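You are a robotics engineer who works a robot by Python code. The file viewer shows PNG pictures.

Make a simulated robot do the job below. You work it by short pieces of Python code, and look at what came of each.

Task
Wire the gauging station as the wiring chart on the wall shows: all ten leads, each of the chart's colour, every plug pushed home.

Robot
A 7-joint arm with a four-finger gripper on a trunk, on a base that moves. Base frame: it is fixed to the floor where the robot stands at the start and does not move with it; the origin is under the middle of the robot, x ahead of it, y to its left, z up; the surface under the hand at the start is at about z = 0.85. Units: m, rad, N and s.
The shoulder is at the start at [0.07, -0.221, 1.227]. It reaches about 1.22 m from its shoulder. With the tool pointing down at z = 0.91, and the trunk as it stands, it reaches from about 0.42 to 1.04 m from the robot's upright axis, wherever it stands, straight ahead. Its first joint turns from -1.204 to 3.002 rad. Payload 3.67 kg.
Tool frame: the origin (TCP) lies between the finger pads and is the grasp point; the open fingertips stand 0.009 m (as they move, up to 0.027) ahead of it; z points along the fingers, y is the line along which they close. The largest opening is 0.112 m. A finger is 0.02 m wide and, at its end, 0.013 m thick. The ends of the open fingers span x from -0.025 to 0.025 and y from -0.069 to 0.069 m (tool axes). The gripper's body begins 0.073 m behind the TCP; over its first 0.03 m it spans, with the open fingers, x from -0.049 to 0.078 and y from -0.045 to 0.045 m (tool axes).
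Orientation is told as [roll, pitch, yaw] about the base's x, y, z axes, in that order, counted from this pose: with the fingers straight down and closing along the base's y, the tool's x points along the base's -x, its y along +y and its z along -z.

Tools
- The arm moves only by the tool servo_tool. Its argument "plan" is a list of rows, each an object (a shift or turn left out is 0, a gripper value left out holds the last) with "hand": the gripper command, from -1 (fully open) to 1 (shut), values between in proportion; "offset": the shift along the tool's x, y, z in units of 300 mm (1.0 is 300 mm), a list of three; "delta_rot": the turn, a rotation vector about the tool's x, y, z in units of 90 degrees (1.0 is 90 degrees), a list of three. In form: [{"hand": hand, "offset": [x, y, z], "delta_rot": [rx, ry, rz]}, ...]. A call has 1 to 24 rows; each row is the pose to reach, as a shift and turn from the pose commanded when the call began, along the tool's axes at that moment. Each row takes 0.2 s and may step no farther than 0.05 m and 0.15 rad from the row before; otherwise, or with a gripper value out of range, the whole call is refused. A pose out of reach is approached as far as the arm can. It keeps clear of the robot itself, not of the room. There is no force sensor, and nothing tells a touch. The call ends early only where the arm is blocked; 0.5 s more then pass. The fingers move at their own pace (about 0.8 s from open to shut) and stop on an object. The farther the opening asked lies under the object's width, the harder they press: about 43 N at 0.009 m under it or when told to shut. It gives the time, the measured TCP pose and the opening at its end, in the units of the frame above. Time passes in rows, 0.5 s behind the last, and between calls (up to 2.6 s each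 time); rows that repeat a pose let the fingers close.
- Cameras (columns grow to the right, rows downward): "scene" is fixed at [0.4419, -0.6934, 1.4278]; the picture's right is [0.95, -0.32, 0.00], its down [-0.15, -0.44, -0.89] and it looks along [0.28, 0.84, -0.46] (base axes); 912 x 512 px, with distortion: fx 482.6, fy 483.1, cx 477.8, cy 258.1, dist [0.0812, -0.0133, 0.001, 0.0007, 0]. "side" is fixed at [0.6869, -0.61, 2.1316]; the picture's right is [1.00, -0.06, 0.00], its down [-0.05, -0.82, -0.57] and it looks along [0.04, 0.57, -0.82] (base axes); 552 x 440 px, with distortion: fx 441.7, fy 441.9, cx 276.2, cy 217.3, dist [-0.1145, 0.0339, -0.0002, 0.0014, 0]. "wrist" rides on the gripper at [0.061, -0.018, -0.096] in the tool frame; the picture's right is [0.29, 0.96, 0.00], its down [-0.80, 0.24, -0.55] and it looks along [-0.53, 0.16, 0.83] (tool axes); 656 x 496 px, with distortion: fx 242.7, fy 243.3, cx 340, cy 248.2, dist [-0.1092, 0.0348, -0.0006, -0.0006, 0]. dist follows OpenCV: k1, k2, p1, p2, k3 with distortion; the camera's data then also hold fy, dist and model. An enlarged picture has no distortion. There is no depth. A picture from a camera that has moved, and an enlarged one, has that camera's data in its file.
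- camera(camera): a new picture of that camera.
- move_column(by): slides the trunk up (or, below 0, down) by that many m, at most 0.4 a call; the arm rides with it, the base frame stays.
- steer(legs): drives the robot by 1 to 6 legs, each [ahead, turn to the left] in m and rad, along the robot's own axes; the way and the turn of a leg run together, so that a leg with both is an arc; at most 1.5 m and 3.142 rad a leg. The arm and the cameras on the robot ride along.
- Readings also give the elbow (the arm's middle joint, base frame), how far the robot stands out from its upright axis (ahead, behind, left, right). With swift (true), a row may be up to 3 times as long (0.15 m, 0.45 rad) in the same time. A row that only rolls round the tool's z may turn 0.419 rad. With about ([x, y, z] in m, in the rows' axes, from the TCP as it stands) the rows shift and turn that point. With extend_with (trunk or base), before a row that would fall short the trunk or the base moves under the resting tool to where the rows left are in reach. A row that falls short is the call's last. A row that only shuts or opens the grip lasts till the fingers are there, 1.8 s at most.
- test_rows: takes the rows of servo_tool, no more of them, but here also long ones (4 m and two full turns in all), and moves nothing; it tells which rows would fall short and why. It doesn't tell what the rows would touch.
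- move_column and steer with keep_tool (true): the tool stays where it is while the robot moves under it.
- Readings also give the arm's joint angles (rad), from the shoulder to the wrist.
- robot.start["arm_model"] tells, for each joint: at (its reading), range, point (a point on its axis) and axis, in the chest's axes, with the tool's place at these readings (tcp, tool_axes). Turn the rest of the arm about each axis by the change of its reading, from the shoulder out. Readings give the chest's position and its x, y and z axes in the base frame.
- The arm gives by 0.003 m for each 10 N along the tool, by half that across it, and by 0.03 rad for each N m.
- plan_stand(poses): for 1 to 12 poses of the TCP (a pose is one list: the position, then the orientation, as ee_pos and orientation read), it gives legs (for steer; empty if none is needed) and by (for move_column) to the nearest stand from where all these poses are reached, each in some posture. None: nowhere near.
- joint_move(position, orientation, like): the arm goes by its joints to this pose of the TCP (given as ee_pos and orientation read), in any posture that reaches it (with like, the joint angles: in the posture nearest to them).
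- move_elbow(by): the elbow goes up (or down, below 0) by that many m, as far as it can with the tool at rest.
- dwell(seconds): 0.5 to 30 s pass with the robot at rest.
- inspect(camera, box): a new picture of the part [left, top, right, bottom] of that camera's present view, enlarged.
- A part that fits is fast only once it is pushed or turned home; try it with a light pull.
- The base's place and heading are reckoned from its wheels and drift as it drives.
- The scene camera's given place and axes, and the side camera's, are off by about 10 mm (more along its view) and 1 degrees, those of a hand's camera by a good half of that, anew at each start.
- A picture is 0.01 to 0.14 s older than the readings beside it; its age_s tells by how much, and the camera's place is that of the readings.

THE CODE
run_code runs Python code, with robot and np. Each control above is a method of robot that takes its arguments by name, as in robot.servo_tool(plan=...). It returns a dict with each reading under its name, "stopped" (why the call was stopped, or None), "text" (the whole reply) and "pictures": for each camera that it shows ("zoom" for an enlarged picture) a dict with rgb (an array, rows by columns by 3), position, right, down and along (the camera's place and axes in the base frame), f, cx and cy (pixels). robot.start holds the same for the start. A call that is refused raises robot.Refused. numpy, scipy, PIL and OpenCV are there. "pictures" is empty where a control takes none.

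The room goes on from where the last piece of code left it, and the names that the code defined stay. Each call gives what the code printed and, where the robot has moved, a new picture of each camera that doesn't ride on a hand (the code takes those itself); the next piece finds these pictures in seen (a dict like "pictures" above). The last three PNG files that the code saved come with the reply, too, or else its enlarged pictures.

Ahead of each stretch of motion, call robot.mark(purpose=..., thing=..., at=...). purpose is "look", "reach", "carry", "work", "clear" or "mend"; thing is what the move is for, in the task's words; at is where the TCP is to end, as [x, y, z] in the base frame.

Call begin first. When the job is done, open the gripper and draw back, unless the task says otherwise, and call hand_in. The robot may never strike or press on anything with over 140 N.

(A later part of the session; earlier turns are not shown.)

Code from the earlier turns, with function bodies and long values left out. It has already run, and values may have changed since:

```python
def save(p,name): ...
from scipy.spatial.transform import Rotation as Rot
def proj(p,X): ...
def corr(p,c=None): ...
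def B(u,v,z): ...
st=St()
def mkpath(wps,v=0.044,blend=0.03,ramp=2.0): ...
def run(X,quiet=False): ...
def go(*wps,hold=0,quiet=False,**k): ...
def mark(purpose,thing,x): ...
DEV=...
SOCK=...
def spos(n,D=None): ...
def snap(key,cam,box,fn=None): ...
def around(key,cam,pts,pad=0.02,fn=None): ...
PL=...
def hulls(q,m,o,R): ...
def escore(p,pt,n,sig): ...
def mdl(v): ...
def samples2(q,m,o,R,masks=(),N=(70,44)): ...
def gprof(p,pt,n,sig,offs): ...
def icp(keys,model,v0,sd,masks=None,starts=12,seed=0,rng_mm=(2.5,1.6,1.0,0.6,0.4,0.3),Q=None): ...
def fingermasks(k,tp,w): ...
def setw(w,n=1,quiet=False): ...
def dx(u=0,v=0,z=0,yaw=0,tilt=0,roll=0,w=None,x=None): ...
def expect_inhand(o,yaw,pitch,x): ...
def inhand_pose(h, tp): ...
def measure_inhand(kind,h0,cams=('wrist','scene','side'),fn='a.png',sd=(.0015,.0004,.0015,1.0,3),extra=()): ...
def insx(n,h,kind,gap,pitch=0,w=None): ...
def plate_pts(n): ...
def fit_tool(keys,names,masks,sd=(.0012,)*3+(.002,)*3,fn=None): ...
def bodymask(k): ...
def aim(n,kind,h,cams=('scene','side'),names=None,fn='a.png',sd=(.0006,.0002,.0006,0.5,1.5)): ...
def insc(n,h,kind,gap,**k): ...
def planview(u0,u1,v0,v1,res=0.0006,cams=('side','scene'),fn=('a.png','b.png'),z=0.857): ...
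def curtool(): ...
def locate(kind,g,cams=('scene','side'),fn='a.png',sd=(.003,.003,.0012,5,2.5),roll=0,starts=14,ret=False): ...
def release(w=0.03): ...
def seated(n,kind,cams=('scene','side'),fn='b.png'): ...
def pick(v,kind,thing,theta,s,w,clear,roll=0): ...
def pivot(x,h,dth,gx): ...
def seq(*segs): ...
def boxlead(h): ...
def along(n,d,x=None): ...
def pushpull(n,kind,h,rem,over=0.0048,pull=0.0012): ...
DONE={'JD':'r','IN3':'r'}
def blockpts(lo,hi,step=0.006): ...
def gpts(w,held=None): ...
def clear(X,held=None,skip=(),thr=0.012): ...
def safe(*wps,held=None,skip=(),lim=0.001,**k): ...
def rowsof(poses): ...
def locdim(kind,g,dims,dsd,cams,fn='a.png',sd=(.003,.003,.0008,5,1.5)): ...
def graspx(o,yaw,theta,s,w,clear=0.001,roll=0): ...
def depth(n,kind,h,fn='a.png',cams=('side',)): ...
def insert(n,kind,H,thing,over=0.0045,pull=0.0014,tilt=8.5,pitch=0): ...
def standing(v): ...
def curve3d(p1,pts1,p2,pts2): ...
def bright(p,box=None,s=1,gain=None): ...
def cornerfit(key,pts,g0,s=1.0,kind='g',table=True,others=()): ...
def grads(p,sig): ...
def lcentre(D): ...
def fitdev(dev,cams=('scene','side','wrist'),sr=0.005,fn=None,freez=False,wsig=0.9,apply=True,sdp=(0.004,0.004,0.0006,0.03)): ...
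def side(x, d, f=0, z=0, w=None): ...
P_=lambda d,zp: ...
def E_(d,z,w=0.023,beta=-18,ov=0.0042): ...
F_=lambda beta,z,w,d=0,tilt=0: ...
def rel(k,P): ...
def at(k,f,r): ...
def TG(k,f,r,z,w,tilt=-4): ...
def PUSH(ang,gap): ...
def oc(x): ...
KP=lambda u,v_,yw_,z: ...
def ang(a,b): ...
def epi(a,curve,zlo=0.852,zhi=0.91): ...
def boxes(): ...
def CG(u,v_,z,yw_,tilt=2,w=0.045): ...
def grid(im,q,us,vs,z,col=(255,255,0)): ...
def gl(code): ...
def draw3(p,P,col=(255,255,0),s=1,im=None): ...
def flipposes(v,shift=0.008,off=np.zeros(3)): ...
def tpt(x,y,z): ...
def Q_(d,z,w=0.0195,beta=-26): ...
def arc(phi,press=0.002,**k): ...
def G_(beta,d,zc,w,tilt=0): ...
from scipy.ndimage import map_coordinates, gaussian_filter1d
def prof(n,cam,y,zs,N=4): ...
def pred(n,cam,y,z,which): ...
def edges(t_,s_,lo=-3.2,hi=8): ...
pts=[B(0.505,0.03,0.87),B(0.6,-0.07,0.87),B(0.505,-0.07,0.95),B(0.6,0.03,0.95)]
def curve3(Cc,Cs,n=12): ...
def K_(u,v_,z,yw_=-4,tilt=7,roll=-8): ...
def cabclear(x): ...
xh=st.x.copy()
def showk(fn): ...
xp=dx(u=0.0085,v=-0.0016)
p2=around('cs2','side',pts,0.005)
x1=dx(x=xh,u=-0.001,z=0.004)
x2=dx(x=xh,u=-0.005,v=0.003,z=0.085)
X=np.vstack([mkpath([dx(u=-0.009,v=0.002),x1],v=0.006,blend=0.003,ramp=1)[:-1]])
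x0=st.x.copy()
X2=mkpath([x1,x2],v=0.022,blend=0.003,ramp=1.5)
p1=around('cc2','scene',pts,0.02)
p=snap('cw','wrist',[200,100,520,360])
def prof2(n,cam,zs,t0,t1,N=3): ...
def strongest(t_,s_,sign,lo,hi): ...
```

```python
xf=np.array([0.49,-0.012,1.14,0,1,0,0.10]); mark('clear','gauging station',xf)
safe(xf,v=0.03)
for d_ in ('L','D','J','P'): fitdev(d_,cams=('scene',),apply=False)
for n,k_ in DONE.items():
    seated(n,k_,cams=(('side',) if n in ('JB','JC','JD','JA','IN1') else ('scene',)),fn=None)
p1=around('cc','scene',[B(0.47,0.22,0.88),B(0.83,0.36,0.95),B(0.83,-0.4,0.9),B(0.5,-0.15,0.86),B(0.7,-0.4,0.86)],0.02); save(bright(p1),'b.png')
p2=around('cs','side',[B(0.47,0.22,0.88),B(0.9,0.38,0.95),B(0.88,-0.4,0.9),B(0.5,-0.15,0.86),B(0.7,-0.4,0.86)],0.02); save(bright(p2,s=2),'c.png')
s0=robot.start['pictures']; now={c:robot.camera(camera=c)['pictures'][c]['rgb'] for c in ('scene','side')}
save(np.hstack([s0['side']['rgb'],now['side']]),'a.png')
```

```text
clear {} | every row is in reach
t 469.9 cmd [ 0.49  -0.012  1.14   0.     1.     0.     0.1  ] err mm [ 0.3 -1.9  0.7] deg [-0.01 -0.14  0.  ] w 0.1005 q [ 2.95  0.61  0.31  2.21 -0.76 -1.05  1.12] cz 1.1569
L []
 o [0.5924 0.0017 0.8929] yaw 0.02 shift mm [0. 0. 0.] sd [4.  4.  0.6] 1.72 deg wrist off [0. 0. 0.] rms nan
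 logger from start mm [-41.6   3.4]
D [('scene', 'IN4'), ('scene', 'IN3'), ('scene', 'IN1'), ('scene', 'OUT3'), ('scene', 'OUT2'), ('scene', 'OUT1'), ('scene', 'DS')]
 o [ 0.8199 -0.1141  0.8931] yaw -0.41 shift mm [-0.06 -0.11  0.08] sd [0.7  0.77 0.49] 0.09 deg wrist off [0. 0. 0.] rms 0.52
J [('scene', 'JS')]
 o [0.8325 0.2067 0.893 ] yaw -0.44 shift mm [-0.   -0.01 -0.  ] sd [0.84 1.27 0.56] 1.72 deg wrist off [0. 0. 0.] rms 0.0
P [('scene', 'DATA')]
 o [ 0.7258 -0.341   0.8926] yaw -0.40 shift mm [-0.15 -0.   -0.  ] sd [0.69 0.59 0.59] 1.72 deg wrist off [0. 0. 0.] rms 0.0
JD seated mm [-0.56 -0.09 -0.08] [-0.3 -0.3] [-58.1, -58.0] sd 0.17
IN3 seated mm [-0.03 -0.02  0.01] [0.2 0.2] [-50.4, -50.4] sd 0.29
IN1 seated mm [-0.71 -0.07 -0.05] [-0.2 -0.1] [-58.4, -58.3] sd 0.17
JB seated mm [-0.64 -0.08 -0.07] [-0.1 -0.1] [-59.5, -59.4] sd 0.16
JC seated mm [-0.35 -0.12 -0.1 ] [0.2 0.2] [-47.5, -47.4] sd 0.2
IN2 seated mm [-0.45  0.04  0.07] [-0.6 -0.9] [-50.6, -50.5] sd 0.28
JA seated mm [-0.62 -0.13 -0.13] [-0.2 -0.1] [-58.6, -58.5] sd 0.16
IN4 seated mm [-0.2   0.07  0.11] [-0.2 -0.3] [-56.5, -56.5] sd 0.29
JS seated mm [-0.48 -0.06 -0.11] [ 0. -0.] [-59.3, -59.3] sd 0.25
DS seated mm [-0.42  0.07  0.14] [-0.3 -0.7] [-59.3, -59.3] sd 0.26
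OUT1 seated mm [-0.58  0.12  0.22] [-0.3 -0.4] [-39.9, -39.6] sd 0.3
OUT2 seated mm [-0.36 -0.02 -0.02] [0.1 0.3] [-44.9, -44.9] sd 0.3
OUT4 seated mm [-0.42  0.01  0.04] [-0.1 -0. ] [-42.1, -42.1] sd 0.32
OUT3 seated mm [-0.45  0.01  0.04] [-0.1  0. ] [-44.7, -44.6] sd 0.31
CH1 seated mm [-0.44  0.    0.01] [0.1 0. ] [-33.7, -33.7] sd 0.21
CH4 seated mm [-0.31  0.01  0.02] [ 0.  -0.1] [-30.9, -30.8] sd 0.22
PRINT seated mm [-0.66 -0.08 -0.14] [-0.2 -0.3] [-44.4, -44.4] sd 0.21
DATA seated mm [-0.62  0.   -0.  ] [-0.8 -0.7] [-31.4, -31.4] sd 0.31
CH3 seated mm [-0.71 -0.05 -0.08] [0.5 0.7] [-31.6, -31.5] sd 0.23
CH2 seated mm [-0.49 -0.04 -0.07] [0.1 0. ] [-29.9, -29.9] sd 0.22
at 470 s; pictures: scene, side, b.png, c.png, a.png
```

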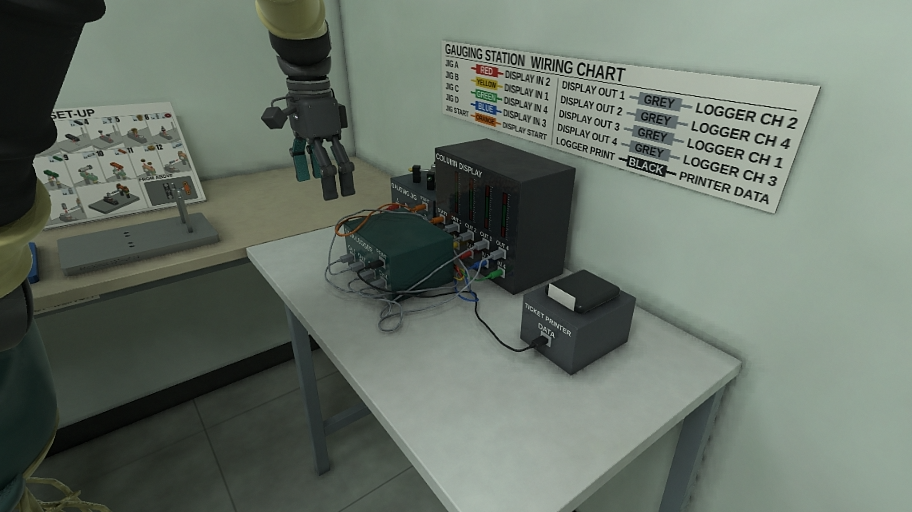

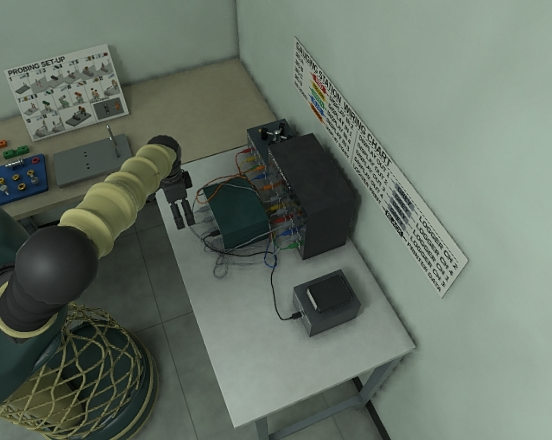

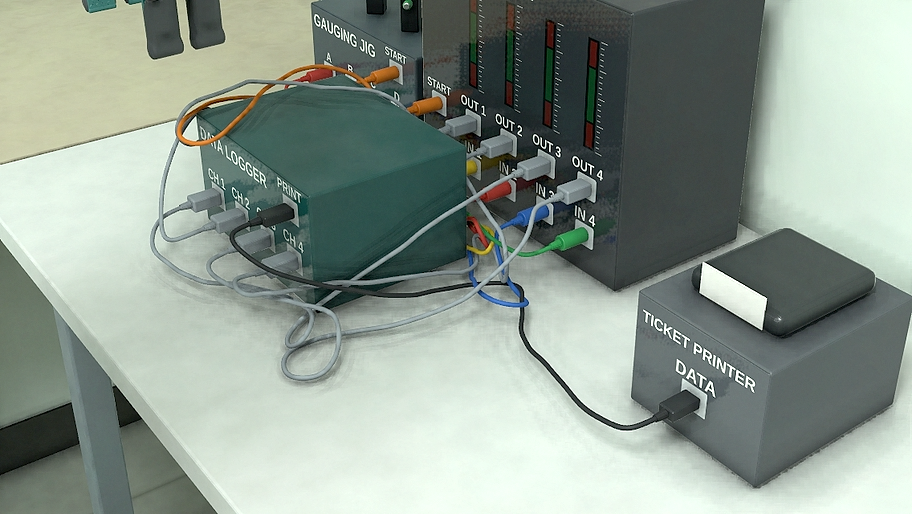

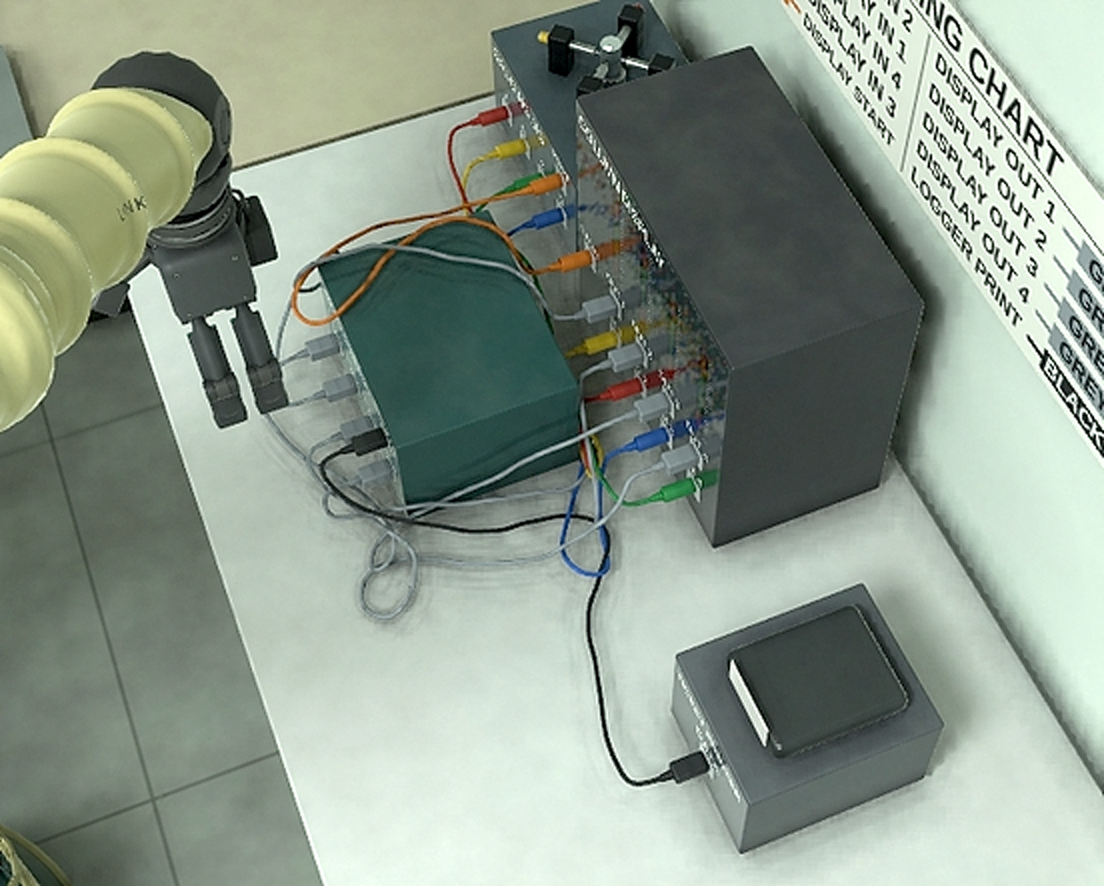

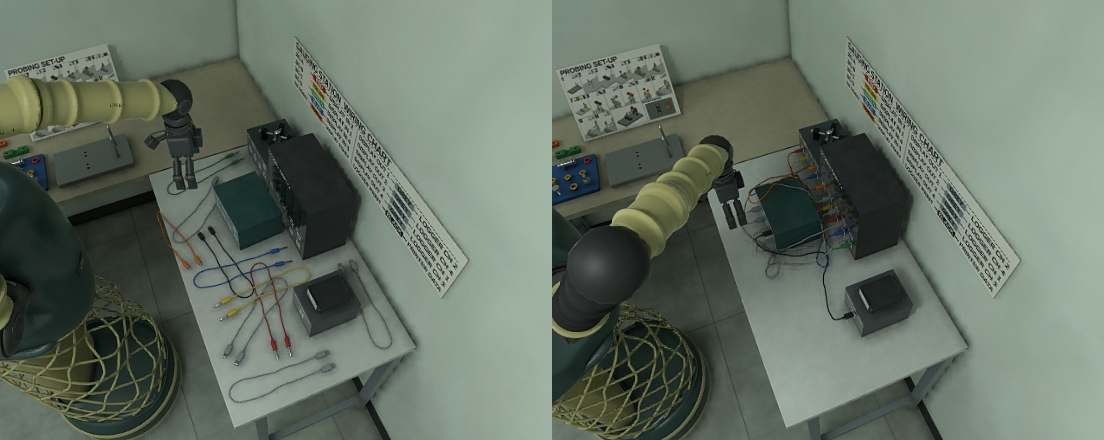

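Request:
hand_in()

```text
Handed in.
```

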